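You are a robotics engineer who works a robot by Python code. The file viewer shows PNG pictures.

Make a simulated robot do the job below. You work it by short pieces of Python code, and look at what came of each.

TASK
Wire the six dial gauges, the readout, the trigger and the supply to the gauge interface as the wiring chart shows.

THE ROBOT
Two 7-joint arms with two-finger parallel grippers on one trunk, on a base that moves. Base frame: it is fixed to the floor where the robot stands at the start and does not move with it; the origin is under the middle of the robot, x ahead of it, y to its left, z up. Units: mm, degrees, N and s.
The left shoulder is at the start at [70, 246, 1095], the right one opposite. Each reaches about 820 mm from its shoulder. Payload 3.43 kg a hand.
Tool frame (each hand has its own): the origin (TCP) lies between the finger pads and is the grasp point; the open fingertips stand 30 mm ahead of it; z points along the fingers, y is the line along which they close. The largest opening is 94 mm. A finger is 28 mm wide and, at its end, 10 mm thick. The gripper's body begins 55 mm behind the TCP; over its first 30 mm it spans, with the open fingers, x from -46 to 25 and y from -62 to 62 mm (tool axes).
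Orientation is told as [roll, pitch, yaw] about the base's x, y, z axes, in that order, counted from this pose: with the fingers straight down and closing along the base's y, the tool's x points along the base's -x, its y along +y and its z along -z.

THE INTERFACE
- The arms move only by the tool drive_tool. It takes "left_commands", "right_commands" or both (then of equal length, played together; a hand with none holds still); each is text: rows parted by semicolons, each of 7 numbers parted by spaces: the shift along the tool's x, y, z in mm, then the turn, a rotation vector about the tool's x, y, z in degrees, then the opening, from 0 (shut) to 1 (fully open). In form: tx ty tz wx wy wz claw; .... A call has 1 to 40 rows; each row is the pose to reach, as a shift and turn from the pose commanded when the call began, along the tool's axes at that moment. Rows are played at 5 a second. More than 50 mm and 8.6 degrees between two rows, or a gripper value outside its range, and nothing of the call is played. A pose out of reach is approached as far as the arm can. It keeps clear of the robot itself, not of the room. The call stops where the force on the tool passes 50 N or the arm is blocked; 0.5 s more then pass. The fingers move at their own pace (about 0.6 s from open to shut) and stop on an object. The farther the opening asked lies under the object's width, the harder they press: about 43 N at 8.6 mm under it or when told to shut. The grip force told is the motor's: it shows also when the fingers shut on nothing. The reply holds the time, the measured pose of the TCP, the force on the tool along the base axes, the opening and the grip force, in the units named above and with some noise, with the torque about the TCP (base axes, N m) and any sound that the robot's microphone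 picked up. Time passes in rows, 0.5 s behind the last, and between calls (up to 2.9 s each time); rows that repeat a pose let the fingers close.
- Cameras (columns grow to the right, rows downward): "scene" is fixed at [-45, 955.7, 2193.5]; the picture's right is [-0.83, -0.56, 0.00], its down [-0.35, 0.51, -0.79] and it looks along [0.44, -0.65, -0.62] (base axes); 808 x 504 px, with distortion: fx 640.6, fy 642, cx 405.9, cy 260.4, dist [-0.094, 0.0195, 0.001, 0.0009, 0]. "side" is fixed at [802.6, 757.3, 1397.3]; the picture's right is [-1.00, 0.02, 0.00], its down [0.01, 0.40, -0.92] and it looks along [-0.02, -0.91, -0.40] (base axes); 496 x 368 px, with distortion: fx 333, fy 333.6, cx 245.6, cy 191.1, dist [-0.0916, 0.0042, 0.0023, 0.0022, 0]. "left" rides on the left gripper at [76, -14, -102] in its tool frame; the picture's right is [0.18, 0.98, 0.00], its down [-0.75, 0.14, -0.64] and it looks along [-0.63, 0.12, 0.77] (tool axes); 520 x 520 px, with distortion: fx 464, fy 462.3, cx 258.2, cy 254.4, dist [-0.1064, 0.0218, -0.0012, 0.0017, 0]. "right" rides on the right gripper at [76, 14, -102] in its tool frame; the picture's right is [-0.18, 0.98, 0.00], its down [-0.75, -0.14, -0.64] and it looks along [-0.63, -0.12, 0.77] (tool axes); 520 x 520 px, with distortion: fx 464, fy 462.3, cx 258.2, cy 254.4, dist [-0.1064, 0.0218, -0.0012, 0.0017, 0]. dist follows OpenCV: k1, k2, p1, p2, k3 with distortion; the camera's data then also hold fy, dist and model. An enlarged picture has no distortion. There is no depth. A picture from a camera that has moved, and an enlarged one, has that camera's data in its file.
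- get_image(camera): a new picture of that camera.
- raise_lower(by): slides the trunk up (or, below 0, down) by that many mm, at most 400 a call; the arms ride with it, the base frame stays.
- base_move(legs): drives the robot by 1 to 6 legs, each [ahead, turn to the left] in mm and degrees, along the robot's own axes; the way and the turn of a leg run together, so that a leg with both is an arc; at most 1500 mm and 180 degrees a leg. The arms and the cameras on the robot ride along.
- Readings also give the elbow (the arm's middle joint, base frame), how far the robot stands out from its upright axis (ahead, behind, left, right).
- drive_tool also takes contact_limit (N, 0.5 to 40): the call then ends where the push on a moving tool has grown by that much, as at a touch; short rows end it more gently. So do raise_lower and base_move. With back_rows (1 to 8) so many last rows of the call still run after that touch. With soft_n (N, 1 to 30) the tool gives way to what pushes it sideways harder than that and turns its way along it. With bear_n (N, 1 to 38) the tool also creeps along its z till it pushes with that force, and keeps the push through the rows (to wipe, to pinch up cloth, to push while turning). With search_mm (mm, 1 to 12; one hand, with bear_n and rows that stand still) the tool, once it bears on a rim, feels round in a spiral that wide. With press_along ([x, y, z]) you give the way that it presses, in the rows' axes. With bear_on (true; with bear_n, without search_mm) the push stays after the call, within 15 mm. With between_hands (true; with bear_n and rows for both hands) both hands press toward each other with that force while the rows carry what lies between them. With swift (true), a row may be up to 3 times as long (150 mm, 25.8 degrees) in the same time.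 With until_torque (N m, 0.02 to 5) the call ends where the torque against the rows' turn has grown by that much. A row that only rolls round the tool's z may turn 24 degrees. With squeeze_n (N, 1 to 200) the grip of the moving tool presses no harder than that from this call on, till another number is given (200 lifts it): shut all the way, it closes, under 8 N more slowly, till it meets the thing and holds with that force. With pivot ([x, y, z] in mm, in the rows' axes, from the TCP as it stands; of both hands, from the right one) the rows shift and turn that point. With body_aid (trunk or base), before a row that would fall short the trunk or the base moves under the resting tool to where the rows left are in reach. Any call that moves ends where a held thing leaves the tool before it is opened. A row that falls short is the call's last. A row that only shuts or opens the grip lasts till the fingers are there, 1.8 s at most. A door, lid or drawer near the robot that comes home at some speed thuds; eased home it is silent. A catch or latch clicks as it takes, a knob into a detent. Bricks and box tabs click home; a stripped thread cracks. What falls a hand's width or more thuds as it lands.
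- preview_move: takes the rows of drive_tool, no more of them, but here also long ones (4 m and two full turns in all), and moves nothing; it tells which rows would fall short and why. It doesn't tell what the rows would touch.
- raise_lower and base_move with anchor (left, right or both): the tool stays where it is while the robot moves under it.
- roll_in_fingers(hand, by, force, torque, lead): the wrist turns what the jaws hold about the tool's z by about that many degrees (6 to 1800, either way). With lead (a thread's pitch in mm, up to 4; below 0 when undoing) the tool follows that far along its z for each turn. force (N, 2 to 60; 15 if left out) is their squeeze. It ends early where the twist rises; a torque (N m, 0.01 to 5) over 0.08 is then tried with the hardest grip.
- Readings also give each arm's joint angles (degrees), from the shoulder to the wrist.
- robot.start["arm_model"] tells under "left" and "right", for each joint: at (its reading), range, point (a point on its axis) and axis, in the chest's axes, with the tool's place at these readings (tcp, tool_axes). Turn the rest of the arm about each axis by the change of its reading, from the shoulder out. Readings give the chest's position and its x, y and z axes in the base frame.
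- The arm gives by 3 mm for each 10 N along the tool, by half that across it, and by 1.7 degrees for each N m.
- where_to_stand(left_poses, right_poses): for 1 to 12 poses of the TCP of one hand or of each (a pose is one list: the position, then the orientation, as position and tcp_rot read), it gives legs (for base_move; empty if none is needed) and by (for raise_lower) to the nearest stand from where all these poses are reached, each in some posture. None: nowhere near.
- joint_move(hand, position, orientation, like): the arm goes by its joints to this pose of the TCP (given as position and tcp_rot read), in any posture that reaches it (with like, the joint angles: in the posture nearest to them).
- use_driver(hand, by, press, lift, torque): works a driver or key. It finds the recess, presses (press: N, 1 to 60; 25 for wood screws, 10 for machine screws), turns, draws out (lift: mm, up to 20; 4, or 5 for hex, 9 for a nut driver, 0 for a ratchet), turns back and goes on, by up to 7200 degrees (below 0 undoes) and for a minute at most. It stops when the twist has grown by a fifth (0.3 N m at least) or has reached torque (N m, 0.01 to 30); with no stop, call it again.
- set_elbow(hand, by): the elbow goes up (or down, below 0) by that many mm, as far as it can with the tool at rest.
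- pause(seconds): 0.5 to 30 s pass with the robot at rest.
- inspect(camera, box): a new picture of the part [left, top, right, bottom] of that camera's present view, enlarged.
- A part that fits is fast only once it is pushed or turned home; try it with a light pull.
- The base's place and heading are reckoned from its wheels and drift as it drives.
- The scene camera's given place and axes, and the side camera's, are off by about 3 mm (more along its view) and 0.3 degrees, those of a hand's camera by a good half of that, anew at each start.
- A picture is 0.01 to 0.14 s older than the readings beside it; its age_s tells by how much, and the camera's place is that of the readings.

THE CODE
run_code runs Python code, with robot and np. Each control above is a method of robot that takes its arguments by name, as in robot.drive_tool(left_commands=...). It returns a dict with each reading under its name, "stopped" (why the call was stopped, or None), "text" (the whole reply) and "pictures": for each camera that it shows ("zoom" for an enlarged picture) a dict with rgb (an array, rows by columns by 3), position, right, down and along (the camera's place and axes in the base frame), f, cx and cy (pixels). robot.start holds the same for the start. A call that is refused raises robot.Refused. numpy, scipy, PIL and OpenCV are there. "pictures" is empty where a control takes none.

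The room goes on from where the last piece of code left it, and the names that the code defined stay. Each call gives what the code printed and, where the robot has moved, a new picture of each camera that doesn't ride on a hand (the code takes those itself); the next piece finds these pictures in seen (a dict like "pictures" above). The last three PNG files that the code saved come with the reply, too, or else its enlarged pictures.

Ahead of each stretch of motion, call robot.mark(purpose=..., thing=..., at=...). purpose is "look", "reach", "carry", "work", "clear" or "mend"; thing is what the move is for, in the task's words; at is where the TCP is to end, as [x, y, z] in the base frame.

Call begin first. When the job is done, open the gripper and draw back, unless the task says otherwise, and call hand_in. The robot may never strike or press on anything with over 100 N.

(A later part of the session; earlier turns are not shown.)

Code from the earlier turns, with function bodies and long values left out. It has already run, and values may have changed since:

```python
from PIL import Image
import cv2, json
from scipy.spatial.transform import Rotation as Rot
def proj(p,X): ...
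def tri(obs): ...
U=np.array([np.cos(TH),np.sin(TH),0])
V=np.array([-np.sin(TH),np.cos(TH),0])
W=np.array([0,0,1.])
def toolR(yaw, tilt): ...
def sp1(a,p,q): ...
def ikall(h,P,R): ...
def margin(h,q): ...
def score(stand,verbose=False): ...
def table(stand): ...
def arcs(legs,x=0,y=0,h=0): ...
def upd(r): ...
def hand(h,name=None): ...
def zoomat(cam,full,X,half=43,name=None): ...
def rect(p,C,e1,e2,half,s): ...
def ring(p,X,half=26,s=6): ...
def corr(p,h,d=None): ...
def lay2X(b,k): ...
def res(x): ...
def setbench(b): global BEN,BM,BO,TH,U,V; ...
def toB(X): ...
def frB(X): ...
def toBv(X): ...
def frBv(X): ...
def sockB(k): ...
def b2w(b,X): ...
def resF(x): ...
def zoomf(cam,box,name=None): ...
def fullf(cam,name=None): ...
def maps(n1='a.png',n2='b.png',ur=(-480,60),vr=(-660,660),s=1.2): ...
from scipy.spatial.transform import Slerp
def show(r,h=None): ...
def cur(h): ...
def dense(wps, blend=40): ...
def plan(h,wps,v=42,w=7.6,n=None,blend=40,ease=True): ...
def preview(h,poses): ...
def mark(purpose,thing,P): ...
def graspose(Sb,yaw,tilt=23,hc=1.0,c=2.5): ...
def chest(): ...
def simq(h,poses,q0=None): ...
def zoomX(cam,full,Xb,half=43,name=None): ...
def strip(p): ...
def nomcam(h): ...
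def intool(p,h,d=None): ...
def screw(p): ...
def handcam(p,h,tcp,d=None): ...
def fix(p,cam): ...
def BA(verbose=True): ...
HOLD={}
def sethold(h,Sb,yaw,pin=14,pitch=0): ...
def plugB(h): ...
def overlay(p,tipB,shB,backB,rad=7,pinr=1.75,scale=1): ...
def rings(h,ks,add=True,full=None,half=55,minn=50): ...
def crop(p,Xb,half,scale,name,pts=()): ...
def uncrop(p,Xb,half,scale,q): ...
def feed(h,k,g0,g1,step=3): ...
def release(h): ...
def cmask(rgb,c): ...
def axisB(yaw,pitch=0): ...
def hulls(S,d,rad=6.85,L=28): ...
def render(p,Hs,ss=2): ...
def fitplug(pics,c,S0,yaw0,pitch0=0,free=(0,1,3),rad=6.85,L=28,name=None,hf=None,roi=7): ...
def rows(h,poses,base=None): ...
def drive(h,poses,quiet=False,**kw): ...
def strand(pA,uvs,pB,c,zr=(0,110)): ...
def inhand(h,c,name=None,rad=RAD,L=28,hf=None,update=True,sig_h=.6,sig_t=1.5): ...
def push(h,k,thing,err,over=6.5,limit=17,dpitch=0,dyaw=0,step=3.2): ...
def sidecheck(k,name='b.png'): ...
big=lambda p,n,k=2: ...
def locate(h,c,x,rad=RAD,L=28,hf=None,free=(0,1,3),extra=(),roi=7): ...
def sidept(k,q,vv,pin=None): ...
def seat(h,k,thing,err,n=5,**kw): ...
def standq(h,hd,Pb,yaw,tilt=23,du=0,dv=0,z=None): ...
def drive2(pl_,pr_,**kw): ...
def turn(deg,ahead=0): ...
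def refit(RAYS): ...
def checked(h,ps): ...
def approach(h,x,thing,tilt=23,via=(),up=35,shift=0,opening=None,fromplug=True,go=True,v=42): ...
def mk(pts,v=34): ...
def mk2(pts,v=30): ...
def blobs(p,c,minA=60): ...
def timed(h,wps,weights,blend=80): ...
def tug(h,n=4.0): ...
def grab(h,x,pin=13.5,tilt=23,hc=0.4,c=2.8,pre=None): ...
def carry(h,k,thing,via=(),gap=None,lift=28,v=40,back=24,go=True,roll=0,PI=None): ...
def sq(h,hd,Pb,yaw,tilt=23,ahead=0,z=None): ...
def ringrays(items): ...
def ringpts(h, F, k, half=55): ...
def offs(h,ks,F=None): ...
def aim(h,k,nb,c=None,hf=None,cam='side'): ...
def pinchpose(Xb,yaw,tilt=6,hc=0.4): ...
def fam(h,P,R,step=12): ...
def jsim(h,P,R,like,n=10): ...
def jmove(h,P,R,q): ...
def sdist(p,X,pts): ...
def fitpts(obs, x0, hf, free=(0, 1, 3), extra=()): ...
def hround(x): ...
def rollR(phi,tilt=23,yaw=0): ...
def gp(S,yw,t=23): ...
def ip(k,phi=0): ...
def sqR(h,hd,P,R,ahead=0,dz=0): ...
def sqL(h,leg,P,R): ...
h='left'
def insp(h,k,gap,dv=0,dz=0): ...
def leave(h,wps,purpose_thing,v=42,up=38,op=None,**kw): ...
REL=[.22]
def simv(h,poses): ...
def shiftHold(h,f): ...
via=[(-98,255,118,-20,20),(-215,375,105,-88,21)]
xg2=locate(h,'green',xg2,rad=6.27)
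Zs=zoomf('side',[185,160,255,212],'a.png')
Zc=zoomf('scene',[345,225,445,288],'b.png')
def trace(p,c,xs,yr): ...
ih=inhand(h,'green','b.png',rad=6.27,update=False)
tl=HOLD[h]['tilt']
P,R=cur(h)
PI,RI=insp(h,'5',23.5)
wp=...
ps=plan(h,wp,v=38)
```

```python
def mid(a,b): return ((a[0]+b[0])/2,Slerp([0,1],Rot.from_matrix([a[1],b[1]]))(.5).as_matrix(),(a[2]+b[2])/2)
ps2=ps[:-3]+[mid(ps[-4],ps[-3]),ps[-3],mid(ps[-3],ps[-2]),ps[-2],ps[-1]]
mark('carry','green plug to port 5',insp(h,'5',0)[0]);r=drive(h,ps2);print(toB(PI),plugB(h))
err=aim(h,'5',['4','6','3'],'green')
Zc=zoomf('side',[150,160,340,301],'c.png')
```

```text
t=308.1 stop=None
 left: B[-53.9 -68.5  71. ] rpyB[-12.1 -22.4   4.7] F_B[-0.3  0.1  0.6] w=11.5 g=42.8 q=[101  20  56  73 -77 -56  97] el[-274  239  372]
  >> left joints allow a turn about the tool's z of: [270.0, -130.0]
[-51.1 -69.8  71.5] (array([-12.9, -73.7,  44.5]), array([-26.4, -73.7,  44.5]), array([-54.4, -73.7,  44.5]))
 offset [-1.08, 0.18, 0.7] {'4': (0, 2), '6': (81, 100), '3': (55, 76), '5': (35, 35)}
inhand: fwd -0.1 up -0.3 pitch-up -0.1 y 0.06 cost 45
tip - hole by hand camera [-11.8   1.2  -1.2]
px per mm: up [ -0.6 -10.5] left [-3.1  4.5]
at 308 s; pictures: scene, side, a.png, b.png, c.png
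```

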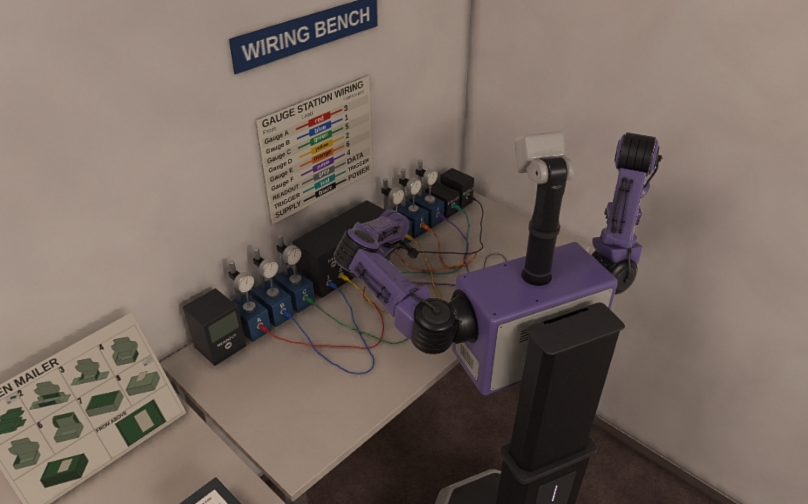

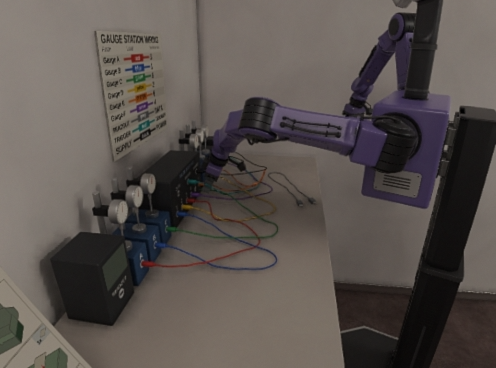

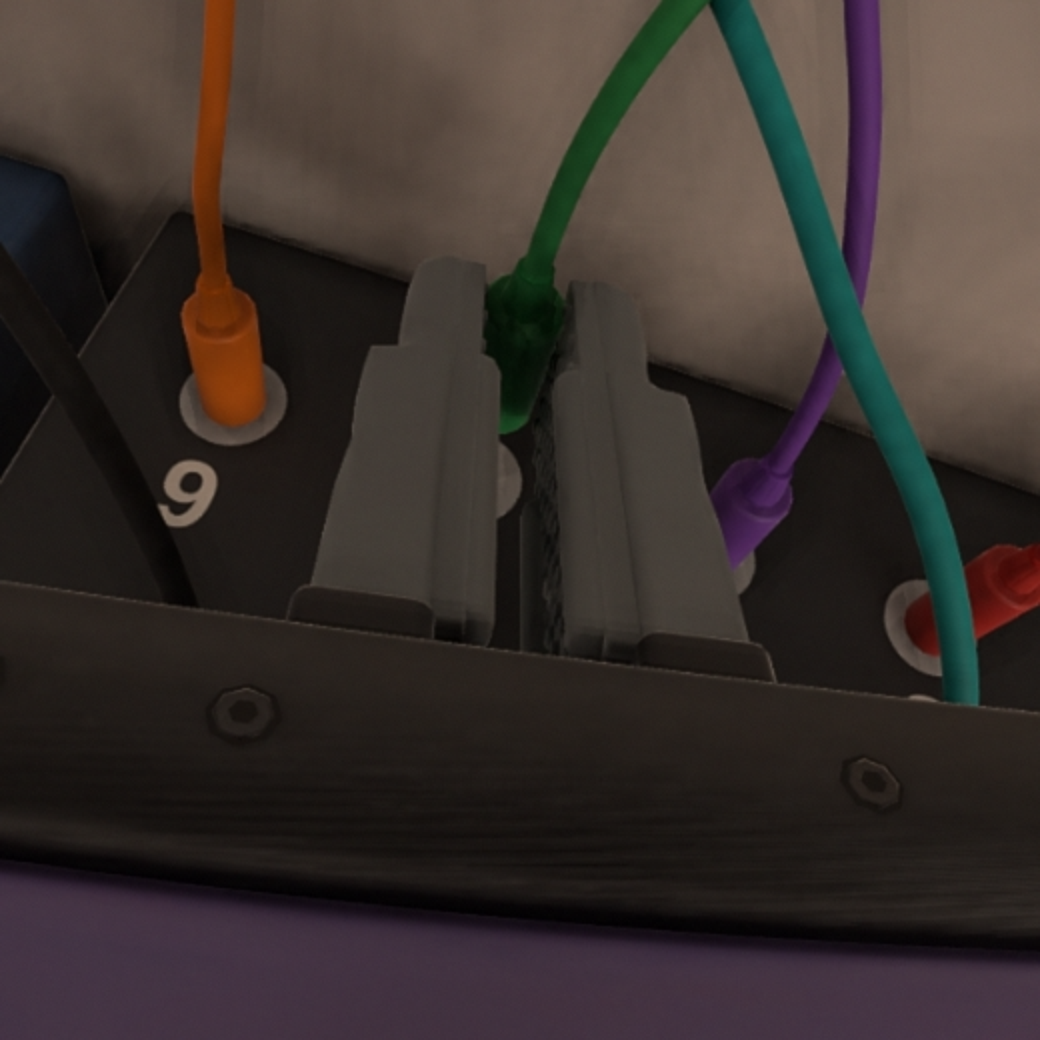

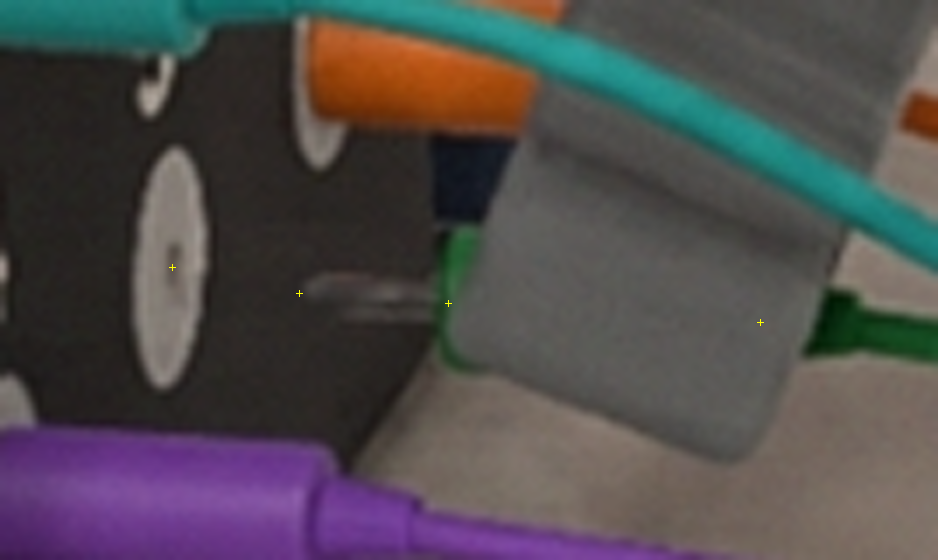

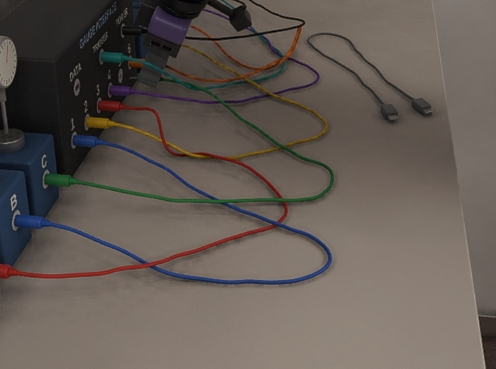

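```python
r=seat(h,'5','green plug into port 5',[-12.1,1.2,-1.0],n=5)
F=fullf(h,'a.png')
Zg=zoomf('side',[285,186,325,216],'c.png')
```

```text
t=310.8 stop=None
 left: B[-25.8 -70.   72.3] rpyB[-11.9 -21.8   4.4] F_B[-13.    3.4  -0.6] w=11.5 g=42.0 q=[ 98  18  59  63 -72 -58  89] el[-271  228  359]
  >> left joints allow a turn about the tool's z of: [260.0, -140.0]
  >> heard: snap
moved [28.1 -1.5  1.3] wanted [25.6 -1.2  1. ] plug [  1.5 -75.3  45.5]
t=311.6 stop=None
 left: B[-27.2 -70.   71.1] rpyB[-12.2 -22.7   4.7] F_B[ 4.  -1.5  0.2] w=11.5 g=43.0 q=[ 99  19  58  66 -74 -57  91] el[-269  230  362]
  >> left joints allow a turn about the tool's z of: [260.0, -140.0]
pull moved [-1.4 -0.1 -1.2]
at 312 s; pictures: scene, side, b.png, a.png, c.png
```

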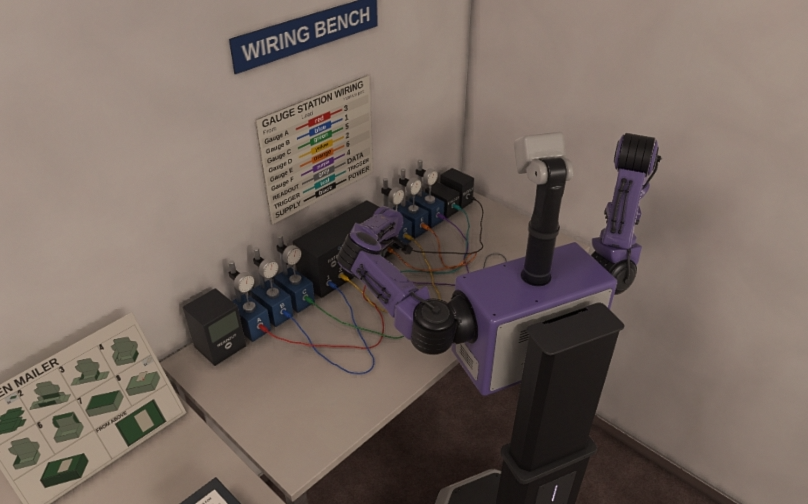

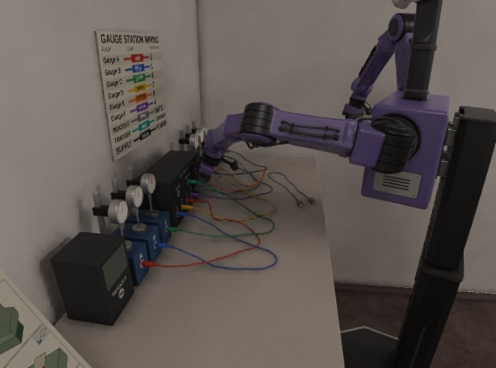

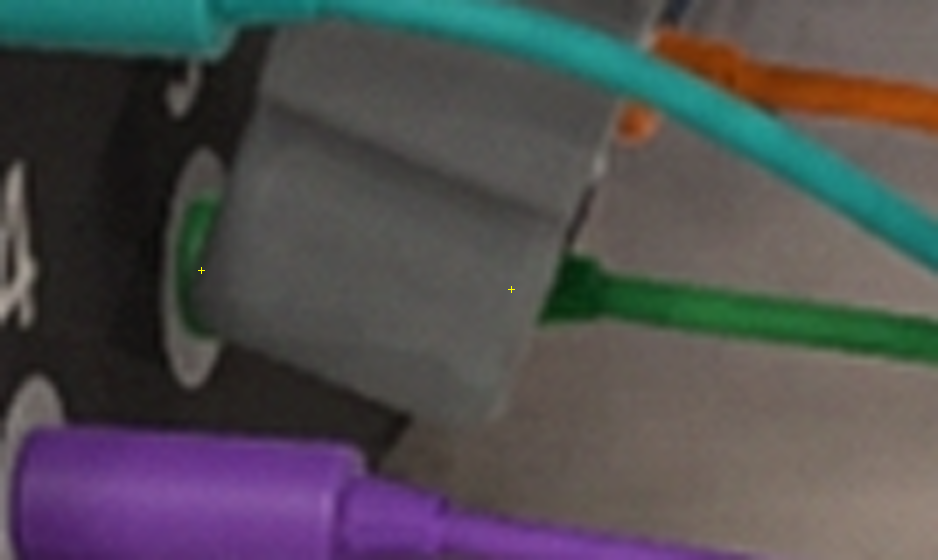

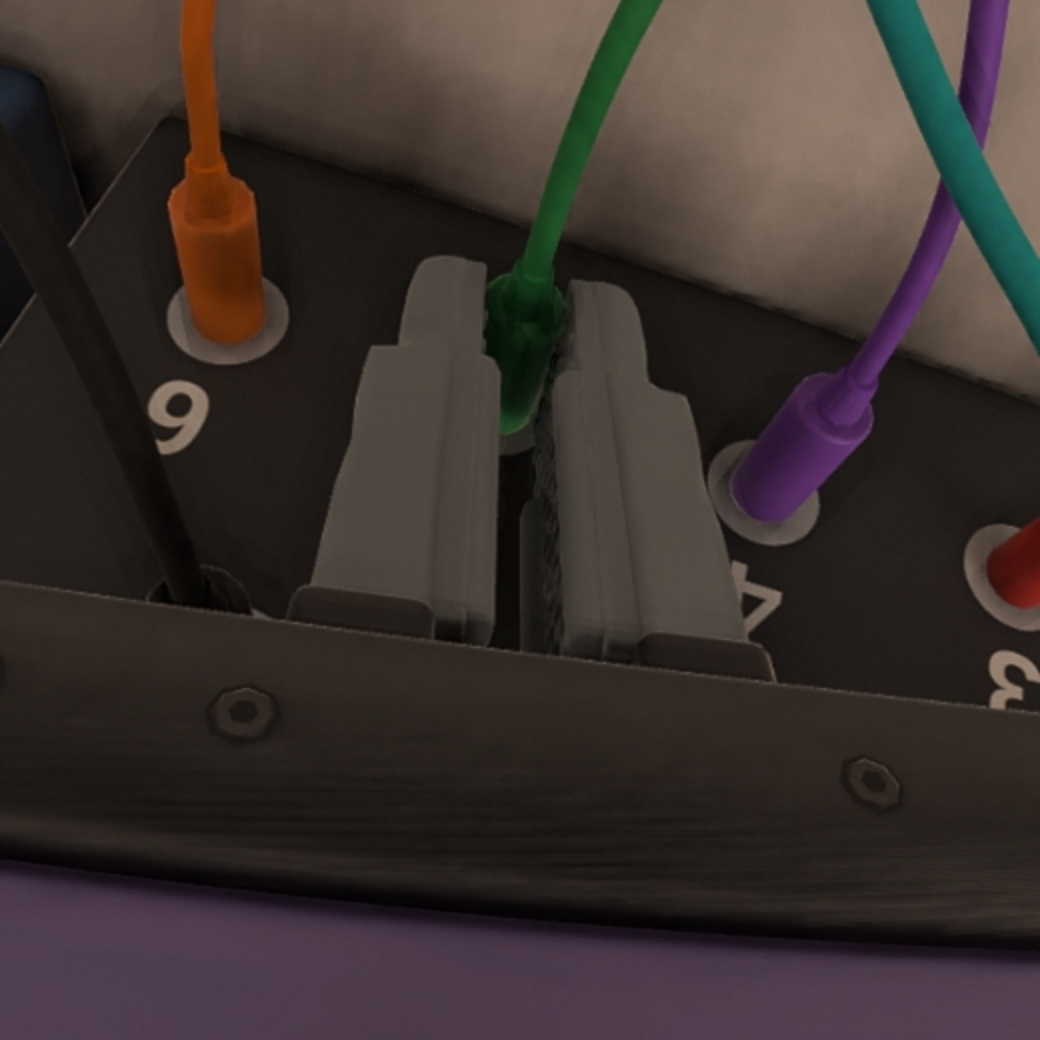

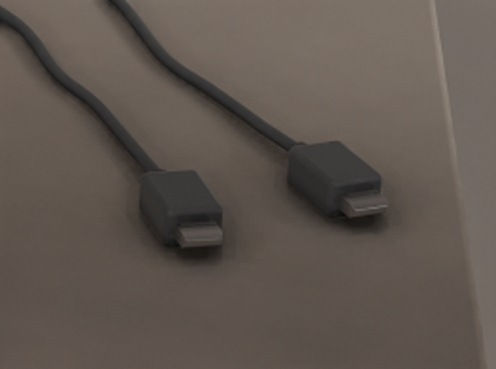

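```python
S2=fullf('scene');S1=fullf('side')
p1=zoomX('scene',S2,sockB('READOUT'),40);p2=zoomX('scene',S2,sockB('DATA'),40)
im1,_=rect(p1,frB(sockB('READOUT')),-V,-W,18,12);im2,_=rect(p2,frB(sockB('DATA')),-V,-W,18,12)
p3=zoomX('side',S1,sockB('READOUT'),41);im3,_=rect(p3,frB(sockB('READOUT')),-V,-W,18,12)
p4=zoomX('side',S1,sockB('DATA'),41);im4,_=rect(p4,frB(sockB('DATA')),-V,-W,18,12)
Image.fromarray(np.clip(np.vstack([np.hstack([im1,im2]),np.hstack([im3,im4])]).astype(float)*1.7,0,255).astype(np.uint8)).save('a.png')
im=cv2.resize(np.clip(Zg['rgb'][120:270,120:410].astype(float)*2,0,255).astype(np.uint8),None,fx=4,fy=4,interpolation=cv2.INTER_CUBIC);Image.fromarray(im).save('b.png')
```

```text
at 312 s; pictures: a.png, b.png
```

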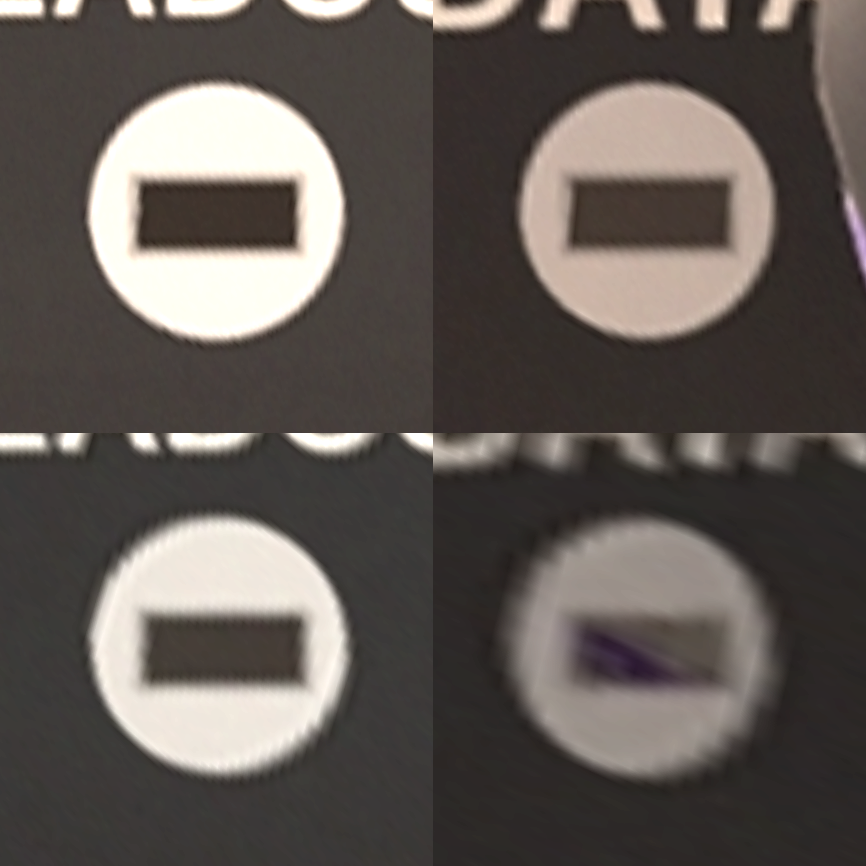

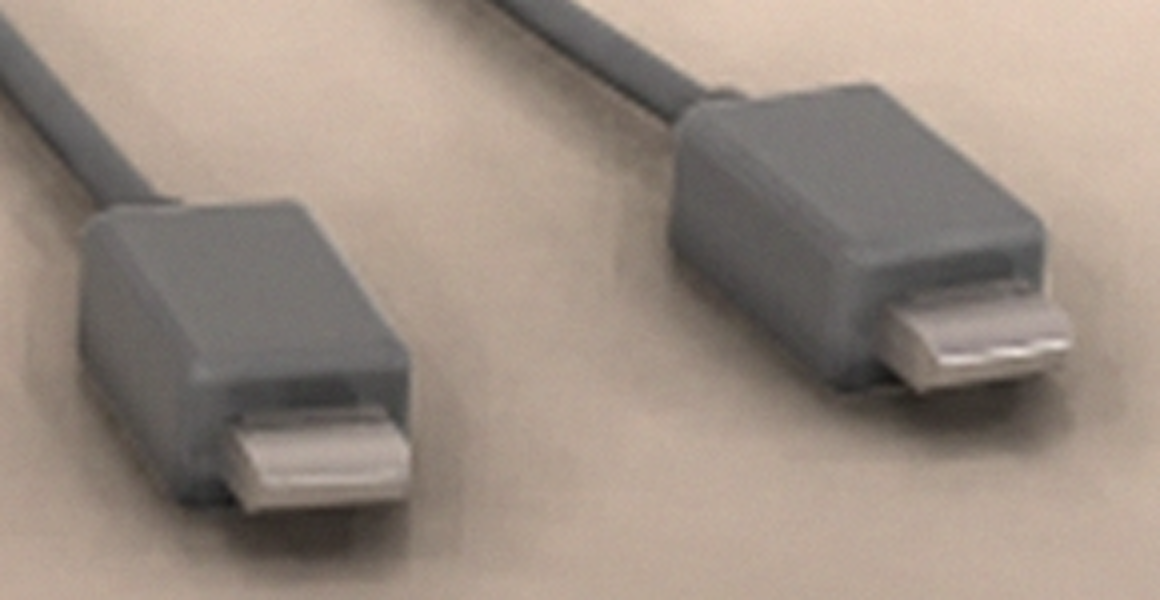

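```python
def hbox(x):
    d=axisB(x[3],x[4]);w,hh,L,pin,tw,th=x[5:11];S=np.array(x[:3],float);e1=np.cross(d,[0,0,1]);e1/=np.linalg.norm(e1);e2=np.cross(e1,d);c=.8
    B=[S-d*(L/2)+sx*d*(L/2-c*(k!=0))+sy*e1*(w/2-c*(k!=1))+sz*e2*(hh/2-c*(k!=2)) for sx in(1,-1) for sy in(1,-1) for sz in(1,-1) for k in range(3)]
    T=[S+d*a+sy*e1*(tw/2-t)+sz*e2*(th/2-t) for a,t in((0,0),(pin-2.5,0),(pin,.8)) for sy in(1,-1) for sz in(1,-1)]
    return [np.array(B),np.array(T)]
cv=lambda L:np.array(L)/4+[120,120]-.375
g1p=cv([(105,208),(200,204),(295,200),(350,270),(410,350),(408,420),(180,500),(130,428),(82,350),(83,235)])
g2p=cv([(700,100),(790,92),(872,85),(960,153),(1045,225),(1045,280),(835,388),(755,322),(672,250),(676,130)])
def hb(x): y=np.array(x);y[2]=y[6]/2;return hbox(y)
xa=fitpts([(Zg,0,g1p)],[-388,-92,5.75,100,0,17,11.5,28,9.5,12,4.5],hb,free=(0,1,3,5,6))
xb=fitpts([(Zg,0,g2p)],[-436,-117,5.75,110,0,17,11.5,28,9.5,12,4.5],hb,free=(0,1,3,5,6))
REL[0]=.21
via=[(-72,-56,165,4,21),(-240,-85,150,52,20)]
ps=approach(h,xa,'grey plug for DATA',via=via,opening=.34,go=False);simv(h,ps)
```

```text
fit [-388.16, -81.92, 5.75, 106.54, 0.0, 17.37, 11.62, 28.0, 9.5, 12.0, 4.5] res 0.08 0.19
fit [-435.65, -109.64, 5.75, 114.17, 0.0, 17.99, 11.74, 28.0, 9.5, 12.0, 4.5] res 0.15 0.37
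20 left hand would fall short: row 15, 16, 17, 18, 19, 20 (row 15: the arm would meet the robot's body; short by 18.0 mm and 6.0 degrees; another posture of the arm reaches the last pose; with body_aid the robot looks for a place from which the rows are in reach)
sim: unreachable [] maxstep 209 minmargin 2 qend [114. -11.  51.  85. 108.  89.  -6.] elbow [-342.  100.  429.]
Traceback (most recent call last):
  File "code163", line 14, in <module>
    ps=approach(h,xa,'grey plug for DATA',via=via,opening=.34,go=False);simv(h,ps)
  File "code68", line 9, in approach
    checked(h,ps)
    ~~~~~~~^^^^^^
  File "code68", line 4, in checked
    if 'every row is in reach' not in t: raise RuntimeError('preview says not in reach')
                                         ^^^^^^^^^^^^^^^^^^^^^^^^^^^^^^^^^^^^^^^^^^^^^^^
RuntimeError: preview says not in reach
at 312 s; pictures: scene, side
```

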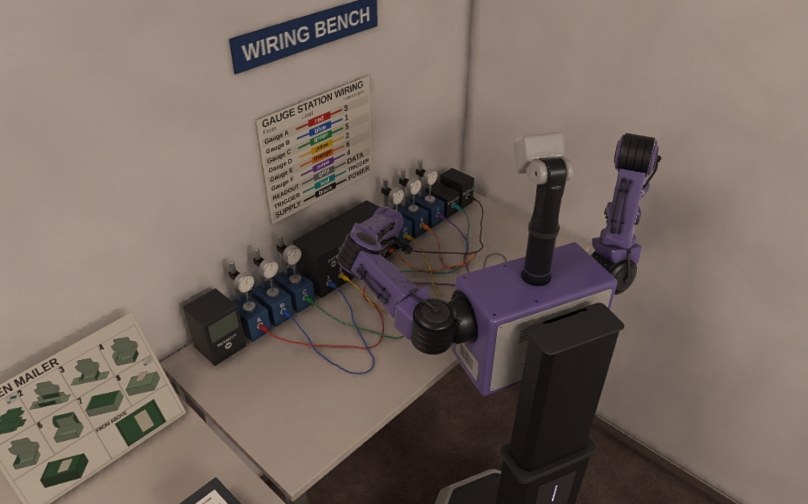

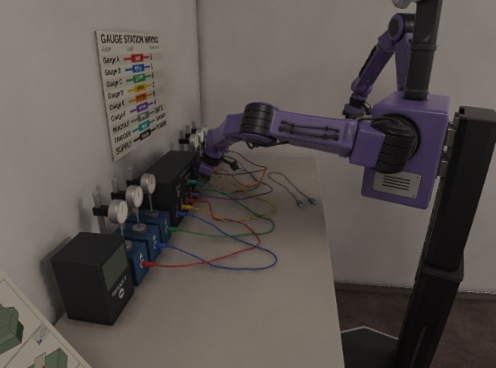

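```python
def fam2(h,P,R,step=12,allb=False):
    c,Rz=chest();Q,E,b=ikall(h,Rz.T@(P-c),Rz.T@R)
    for i in range(len(Q)):
        if (allb or Q[i,5]<0) and int(round(b[i,2]))%step==0: print(b[i].round(),Q[i].round(),'el',toB(Rz@E[i]+c).round(),'elC',E[i].round(),'m',int(margin(h,Q[i])))
for x in (xa,xb):
    G,GR=graspose(x[:3],x[3],23);print('plug',x[:4].round());fam2('left',G,GR,allb=True)
print('right');
for x in (xa,xb):
    G,GR=graspose(x[:3],x[3],23);print('plug',x[:4].round());fam2('right',G,GR)
```

```text
plug [-388.  -82.    6.  107.]
[ -1.   1. 252.] [ 60.   1. 102.  83.   1. 157. -39.] el [-330.  155.  191.] elC [ 324.  224. -141.] m 6
[ -1.   1. 264.] [ 68.   2.  93.  83.  26. 140. -23.] el [-313.  153.  225.] elC [ 340.  229. -106.] m 23
[ -1.   1. 276.] [ 77.   2.  84.  83.  44. 127. -13.] el [-302.  148.  262.] elC [352. 228. -70.] m 25
[ -1.   1. 288.] [ 85.   1.  75.  83.  60. 116.  -7.] el [-299.  139.  299.] elC [358. 221. -33.] m 23
[ -1.   1. 300.] [ 93.  -2.  67.  83.  75. 106.  -4.] el [-304.  127.  335.] elC [358. 209.   3.] m 20
[ -1.   1. 312.] [100.  -6.  59.  83.  89.  96.  -3.] el [-315.  113.  368.] elC [353. 191.  37.] m 17
[ -1.   1. 324.] [107. -11.  51.  83. 102.  88.  -3.] el [-333.   97.  398.] elC [343. 170.  66.] m 12
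[ -1.   1. 336.] [114. -16.  44.  83. 116.  82.  -6.] el [-357.   80.  422.] elC [327. 145.  91.] m 6
[ -1.   1. 348.] [120. -23.  38.  83. 130.  76. -11.] el [-386.   63.  440.] elC [307. 117. 109.] m 0
[ -1.  -1. 252.] [  60.    1.  102.   83.  -42. -157.  -83.] el [-330.  155.  191.] elC [ 324.  224. -141.] m 6
[ -1.  -1. 264.] [  68.    2.   93.   83.  -46. -140.  -95.] el [-313.  153.  225.] elC [ 340.  229. -106.] m 23
[ -1.  -1. 276.] [  77.    2.   84.   83.  -45. -127. -103.] el [-302.  148.  262.] elC [352. 228. -70.] m 25
[ -1.  -1. 288.] [  85.    1.   75.   83.  -43. -116. -110.] el [-299.  139.  299.] elC [358. 221. -33.] m 23
[ -1.  -1. 300.] [  93.   -2.   67.   83.  -38. -106. -117.] el [-304.  127.  335.] elC [358. 209.   3.] m 20
[ -1.  -1. 312.] [ 100.   -6.   59.   83.  -33.  -96. -124.] el [-315.  113.  368.] elC [353. 191.  37.] m 17
[ -1.  -1. 324.] [ 107.  -11.   51.   83.  -26.  -88. -132.] el [-333.   97.  398.] elC [343. 170.  66.] m 12
[ -1.  -1. 336.] [ 114.  -16.   44.   83.  -17.  -82. -140.] el [-357.   80.  422.] elC [327. 145.  91.] m 6
[ -1.  -1. 348.] [ 120.  -23.   38.   83.   -7.  -76. -148.] el [-386.   63.  440.] elC [307. 117. 109.] m 0
plug [-436. -110.    6.  114.]
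[ -1.   1. 252.] [ 60.  -4.  99.  80.  12. 149. -20.] el [-343.  129.  194.] elC [ 321.  195. -138.] m 14
[ -1.   1. 264.] [ 68.  -4.  91.  80.  33. 135.  -8.] el [-327.  126.  227.] elC [ 337.  199. -105.] m 19
[ -1.   1. 276.] [ 77.  -4.  83.  80.  51. 123.   0.] el [-318.  121.  262.] elC [348. 197. -70.] m 19
[ -1.   1. 288.] [ 85.  -6.  75.  80.  66. 112.   5.] el [-315.  112.  298.] elC [353. 190. -34.] m 17
[ -1.   1. 300.] [ 93.  -8.  67.  80.  80. 103.   7.] el [-321.  101.  333.] elC [353. 178.   1.] m 14
[ -1.   1. 312.] [100. -12.  60.  80.  94.  94.   8.] el [-333.   89.  365.] elC [346. 162.  34.] m 11
[ -1.   1. 324.] [107. -16.  53.  80. 108.  87.   6.] el [-352.   75.  394.] elC [334. 142.  62.] m 6
[ -1.   1. 336.] [114. -22.  46.  80. 122.  81.   3.] el [-376.   61.  417.] elC [317. 119.  86.] m 1
[ -1.  -1. 252.] [  60.   -4.   99.   80.  -45. -149.  -78.] el [-343.  129.  194.] elC [ 321.  195. -138.] m 14
[ -1.  -1. 264.] [  68.   -4.   91.   80.  -46. -135.  -87.] el [-327.  126.  227.] elC [ 337.  199. -105.] m 19
[ -1.  -1. 276.] [  77.   -4.   83.   80.  -44. -123.  -95.] el [-318.  121.  262.] elC [348. 197. -70.] m 19
[ -1.  -1. 288.] [  85.   -6.   75.   80.  -41. -112. -102.] el [-315.  112.  298.] elC [353. 190. -34.] m 17
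[ -1.  -1. 300.] [  93.   -8.   67.   80.  -36. -103. -109.] el [-321.  101.  333.] elC [353. 178.   1.] m 14
[ -1.  -1. 312.] [ 100.  -12.   60.   80.  -29.  -94. -116.] el [-333.   89.  365.] elC [346. 162.  34.] m 11
[ -1.  -1. 324.] [ 107.  -16.   53.   80.  -21.  -87. -123.] el [-352.   75.  394.] elC [334. 142.  62.] m 6
[ -1.  -1. 336.] [ 114.  -22.   46.   80.  -12.  -81. -131.] el [-376.   61.  417.] elC [317. 119.  86.] m 1
right
plug [-388.  -82.    6.  107.]
[-1. -1.  0.] [ 136.  -20.   14.  111.   57.  -44. -134.] el [-513. -162.  507.] elC [ 276. -139.  175.] m 2
[-1. -1. 12.] [ 133.  -10.   19.  111.   37.  -38. -123.] el [-513. -212.  505.] elC [ 295. -185.  174.] m 12
[-1. -1. 24.] [ 129.   -1.   25.  111.   14.  -35. -107.] el [-517. -260.  494.] elC [ 311. -231.  163.] m 22
[-1. -1. 36.] [124.   9.  31. 111.  -9. -36. -88.] el [-523. -305.  474.] elC [ 322. -275.  142.] m 31
[-1. -1. 48.] [118.  17.  39. 111. -28. -41. -72.] el [-532. -344.  445.] elC [ 329. -315.  113.] m 33
[-1. -1. 60.] [111.  25.  47. 111. -41. -49. -60.] el [-543. -377.  409.] elC [ 331. -349.   77.] m 33
[-1. -1. 72.] [101.  31.  58. 111. -51. -58. -51.] el [-556. -400.  367.] elC [ 328. -376.   35.] m 33
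[-1. -1. 84.] [ 90.  36.  70. 111. -57. -69. -44.] el [-571. -414.  321.] elC [ 320. -394.  -10.] m 33
[-1. -1. 96.] [ 77.  38.  83. 111. -62. -80. -38.] el [-586. -418.  274.] elC [ 308. -403.  -57.] m 33
[ -1.  -1. 108.] [ 64.  38.  98. 111. -65. -92. -33.] el [-601. -411.  227.] elC [ 292. -403. -104.] m 33
[ -1.  -1. 120.] [  51.   36.  111.  111.  -67. -104.  -29.] el [-615. -395.  183.] elC [ 272. -393. -149.] m 33
[ -1.  -1. 132.] [  40.   31.  123.  111.  -69. -117.  -25.] el [-628. -369.  142.] elC [ 250. -374. -189.] m 23
[ -1.  -1. 144.] [  31.   25.  133.  111.  -69. -130.  -20.] el [-639. -334.  108.] elC [ 227. -347. -224.] m 13
[ -1.  -1. 156.] [  23.   17.  142.  111.  -67. -145.  -14.] el [-648. -293.   82.] elC [ 203. -312. -250.] m 4
plug [-436. -110.    6.  114.]
[-1. -1.  0.] [ 138.  -15.   13.  118.   51.  -41. -144.] el [-522. -185.  519.] elC [ 277. -164.  187.] m 7
[-1. -1. 12.] [ 135.   -5.   18.  118.   30.  -36. -130.] el [-526. -237.  516.] elC [ 293. -214.  184.] m 18
[-1. -1. 24.] [ 131.    6.   23.  118.    6.  -34. -111.] el [-534. -287.  502.] elC [ 305. -263.  170.] m 25
[-1. -1. 36.] [126.  15.  29. 118. -17. -37. -92.] el [-545. -333.  479.] elC [ 313. -309.  147.] m 25
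[-1. -1. 48.] [120.  25.  36. 118. -34. -43. -76.] el [-558. -372.  447.] elC [ 316. -351.  116.] m 25
[-1. -1. 60.] [112.  33.  45. 118. -45. -52. -65.] el [-574. -404.  408.] elC [ 314. -385.   77.] m 25
[-1. -1. 72.] [102.  40.  56. 118. -53. -63. -56.] el [-591. -426.  364.] elC [ 307. -412.   32.] m 25
[-1. -1. 84.] [ 89.  45.  70. 118. -58. -74. -49.] el [-608. -438.  316.] elC [ 295. -430.  -15.] m 25
[-1. -1. 96.] [ 73.  47.  86. 118. -61. -86. -44.] el [-625. -438.  267.] elC [ 279. -437.  -65.] m 25
[ -1.  -1. 108.] [ 57.  46. 103. 118. -63. -98. -39.] el [-642. -428.  218.] elC [ 260. -435. -113.] m 25
[ -1.  -1. 120.] [  43.   42.  118.  118.  -64. -111.  -34.] el [-657. -408.  172.] elC [ 239. -421. -159.] m 25
[ -1.  -1. 132.] [  32.   36.  130.  118.  -64. -125.  -28.] el [-669. -378.  131.] elC [ 216. -399. -200.] m 16
[ -1.  -1. 144.] [  23.   28.  140.  118.  -61. -141.  -21.] el [-679. -340.   97.] elC [ 192. -367. -235.] m 6
at 312 s; pictures: none, as the robot has not moved
```

```python
def revR(yaw,tilt): return toolR(yaw-180,-tilt)
def grasprev(x,tilt,hc=.4,c=3.2):
    G,_=graspose(np.array(x[:3]),x[3],tilt,hc,c);return G,revR(x[3],tilt)
for tlt in (10,15,20):
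    for x in (xa,xb):
        G,GR=grasprev(x,tlt)
        ps=leave(h,[(frB([-72,-56,165]),toolR(-3,20),.3,50),(frB([-240,-88,150]),toolR(-38,3),.34,70),(G+W*35,GR,.34,5),(G,GR,.34)],None)
        print(tlt,x[3].round(),preview(h,ps));simq(h,ps)
Zr=zoomf('side',[40,220,180,324],'a.png');Zr2=zoomf('scene',[160,270,290,370],'b.png')
```

```text
10 107.0 every row is in reach
sim: unreachable [] maxstep 12 minmargin 26 qend [101.   3.  62.  96. -51. -83.  58.] elbow [-293.  153.  372.]
10 114.0 every row is in reach
sim: unreachable [] maxstep 12 minmargin 19 qend [100.  -4.  64.  94. -49. -82.  70.] elbow [-309.  122.  369.]
15 107.0 every row is in reach
sim: unreachable [] maxstep 12 minmargin 23 qend [100.   0.  62.  91. -44. -89.  58.] elbow [-299.  139.  367.]
15 114.0 every row is in reach
sim: unreachable [] maxstep 12 minmargin 17 qend [ 99.  -6.  63.  88. -42. -88.  68.] elbow [-316.  111.  364.]
20 107.0 every row is in reach
sim: unreachable [] maxstep 12 minmargin 20 qend [ 99.  -3.  62.  86. -38. -95.  58.] elbow [-306.  126.  361.]
20 114.0 every row is in reach
sim: unreachable [] maxstep 12 minmargin 14 qend [ 98.  -9.  63.  83. -35. -93.  67.] elbow [-323.   99.  358.]
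at 312 s; pictures: scene, side, a.png, b.png
```

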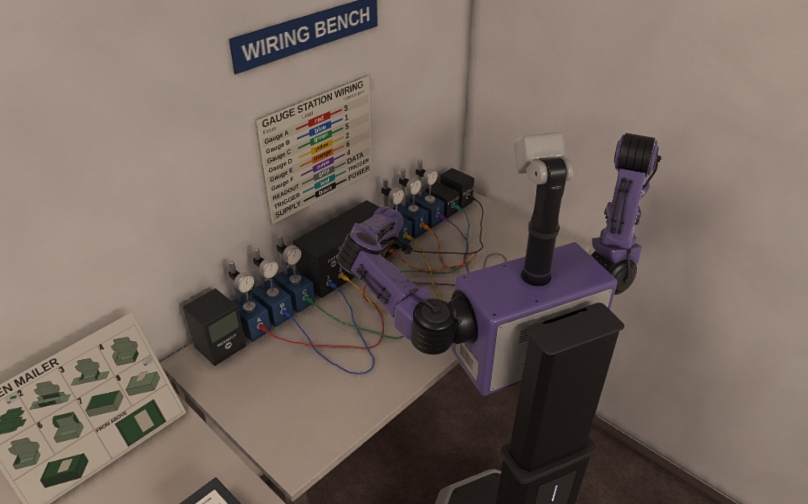

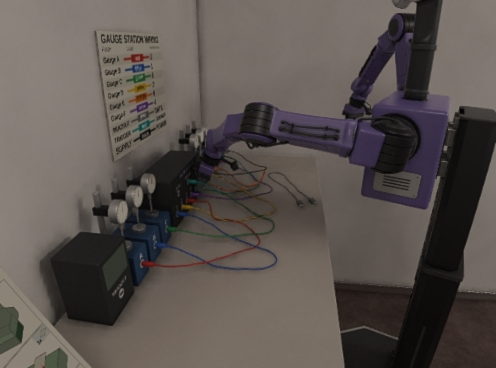

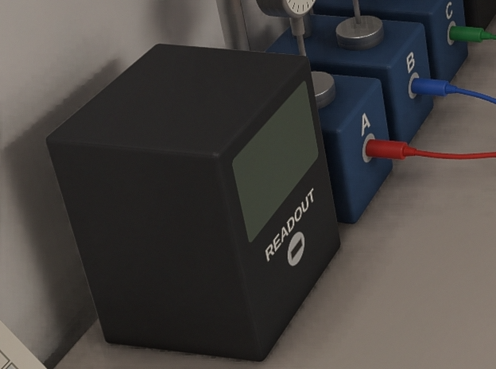

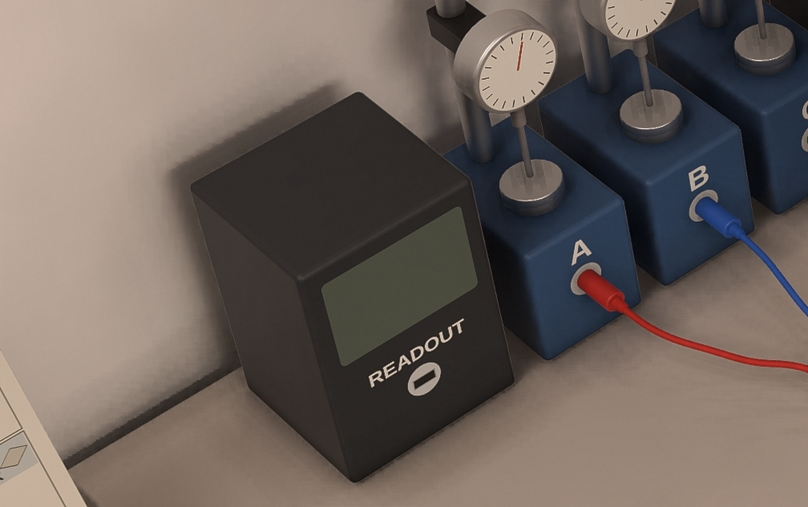

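```python
for a,b_ in (((219,156),(302,278)),((309,57),(470,180))):
    X,e=tri([(Zr,a),(Zr2,b_)]);print(toB(X).round(1),e)
P,R=cur(h)
Zh=zoomf('side',[185,125,265,185]);im=cv2.resize(np.clip(Zh['rgb'].astype(float)*1.9,0,255).astype(np.uint8),None,fx=2.5,fy=2.5,interpolation=cv2.INTER_CUBIC)
for x in range(-50,131,10):
    for z in range(-160,-39,10):
        q=proj(Zh,P+R@np.array([x,-14,z]))*2.5+.75;big_=(x%50==0 and z%50==0)
        cv2.circle(im,(int(q[0]),int(q[1])),4 if big_ else 1,(255,255,0),-1)
        if big_: cv2.putText(im,f'{x},{z}',(int(q[0])+4,int(q[1])-4),0,.5,(0,255,255),1)
Image.fromarray(im).save('a.png')
print(toBv(R[:,1]))
for k in ('DATA','READOUT'):
    for tlt in (12,15,18):
        Rr=revR(0,tlt);G,GR=grasprev([0,0,5.8,0],tlt);s_=GR.T@(frB([0,0,5.8])-G);Pp=frB(sockB(k))-Rr@s_
        print(k,tlt,'cam',toB(Pp+Rr@[76,-14,-102]).round(),'body front',toB(Pp+Rr@[25,0,-55]).round(),sqR(h,-22.6,Pp,Rr))
```

```text
[  1.9 551.4 156.9] [0.8, 0.8]
[  0.7 446.7 158.4] [0.4, 0.4]
[ 0.   1.  -0.2]
DATA 12 cam [ 30. 114. 247.] body front [-10. 100. 191.] 58
DATA 15 cam [ 23. 114. 250.] body front [-15. 100. 192.] 61
DATA 18 cam [ 15. 114. 253.] body front [-19. 100. 192.] 59
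READOUT 12 cam [ 30. 514. 187.] body front [-10. 500. 131.] 31
READOUT 15 cam [ 23. 514. 190.] body front [-15. 500. 132.] 36
READOUT 18 cam [ 15. 514. 193.] body front [-19. 500. 132.] 41
at 312 s; pictures: a.png
```

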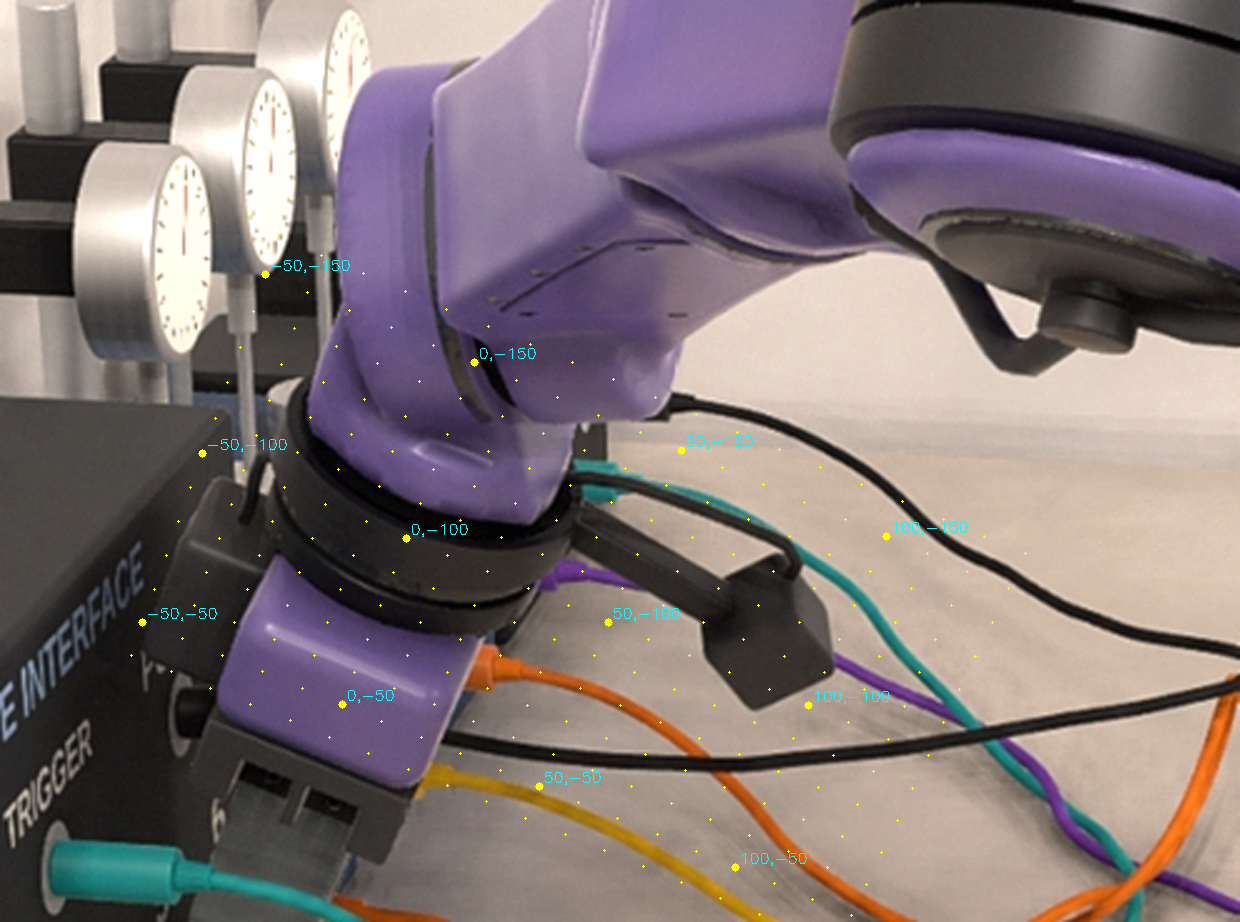

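```python
TG=20
G,GR=grasprev(xa,TG)
ps=leave(h,[(frB([-72,-56,165]),rollR(4,20,-3),.26,50),(frB([-245,-88,152]),toolR(-38,2),.34,70),(G+W*35,GR,.34)],None)
checked(h,ps);print([toB(p[0]).round().tolist() for p in ps])
mark('reach','grey plug for DATA',G);r=drive(h,ps);print(toB(G+W*35));REL[0]=.34
F=fullf(h,'a.png');Za=zoomX(h,F,xa[:3]-axisB(xa[3])*10,85);big(Za,'b.png')
sidecheck('5','c.png')
```

```text
17 every row is in reach
sim: unreachable [] maxstep 9 minmargin 22 qend [103.  -1.  64.  88. -34. -99.  59.] elbow [-306.  132.  382.]
[[-25.0, -71.0, 71.0], [-25.0, -71.0, 71.0], [-34.0, -68.0, 87.0], [-51.0, -62.0, 121.0], [-72.0, -59.0, 155.0], [-96.0, -62.0, 163.0], [-128.0, -67.0, 161.0], [-160.0, -73.0, 158.0], [-193.0, -79.0, 155.0], [-223.0, -85.0, 149.0], [-252.0, -90.0, 140.0], [-278.0, -94.0, 129.0], [-304.0, -97.0, 115.0], [-328.0, -101.0, 100.0], [-353.0, -104.0, 84.0], [-371.0, -107.0, 73.0], [-379.0, -108.0, 68.0]]
t=315.6 stop=None
 left: B[-380.5 -107.8   69.9] rpyB[ -0.   20.2 -73.3] F_B[-0.1  0.1 -0.2] w=31.4 g=0.0 q=[ 100    0   67   87  -36 -102   62] el[-303  136  371]
  >> left joints allow a turn about the tool's z of: [270.0, -140.0]
[-380.6 -107.4   68.4]
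at 316 s; pictures: scene, side, a.png, b.png, c.png
```

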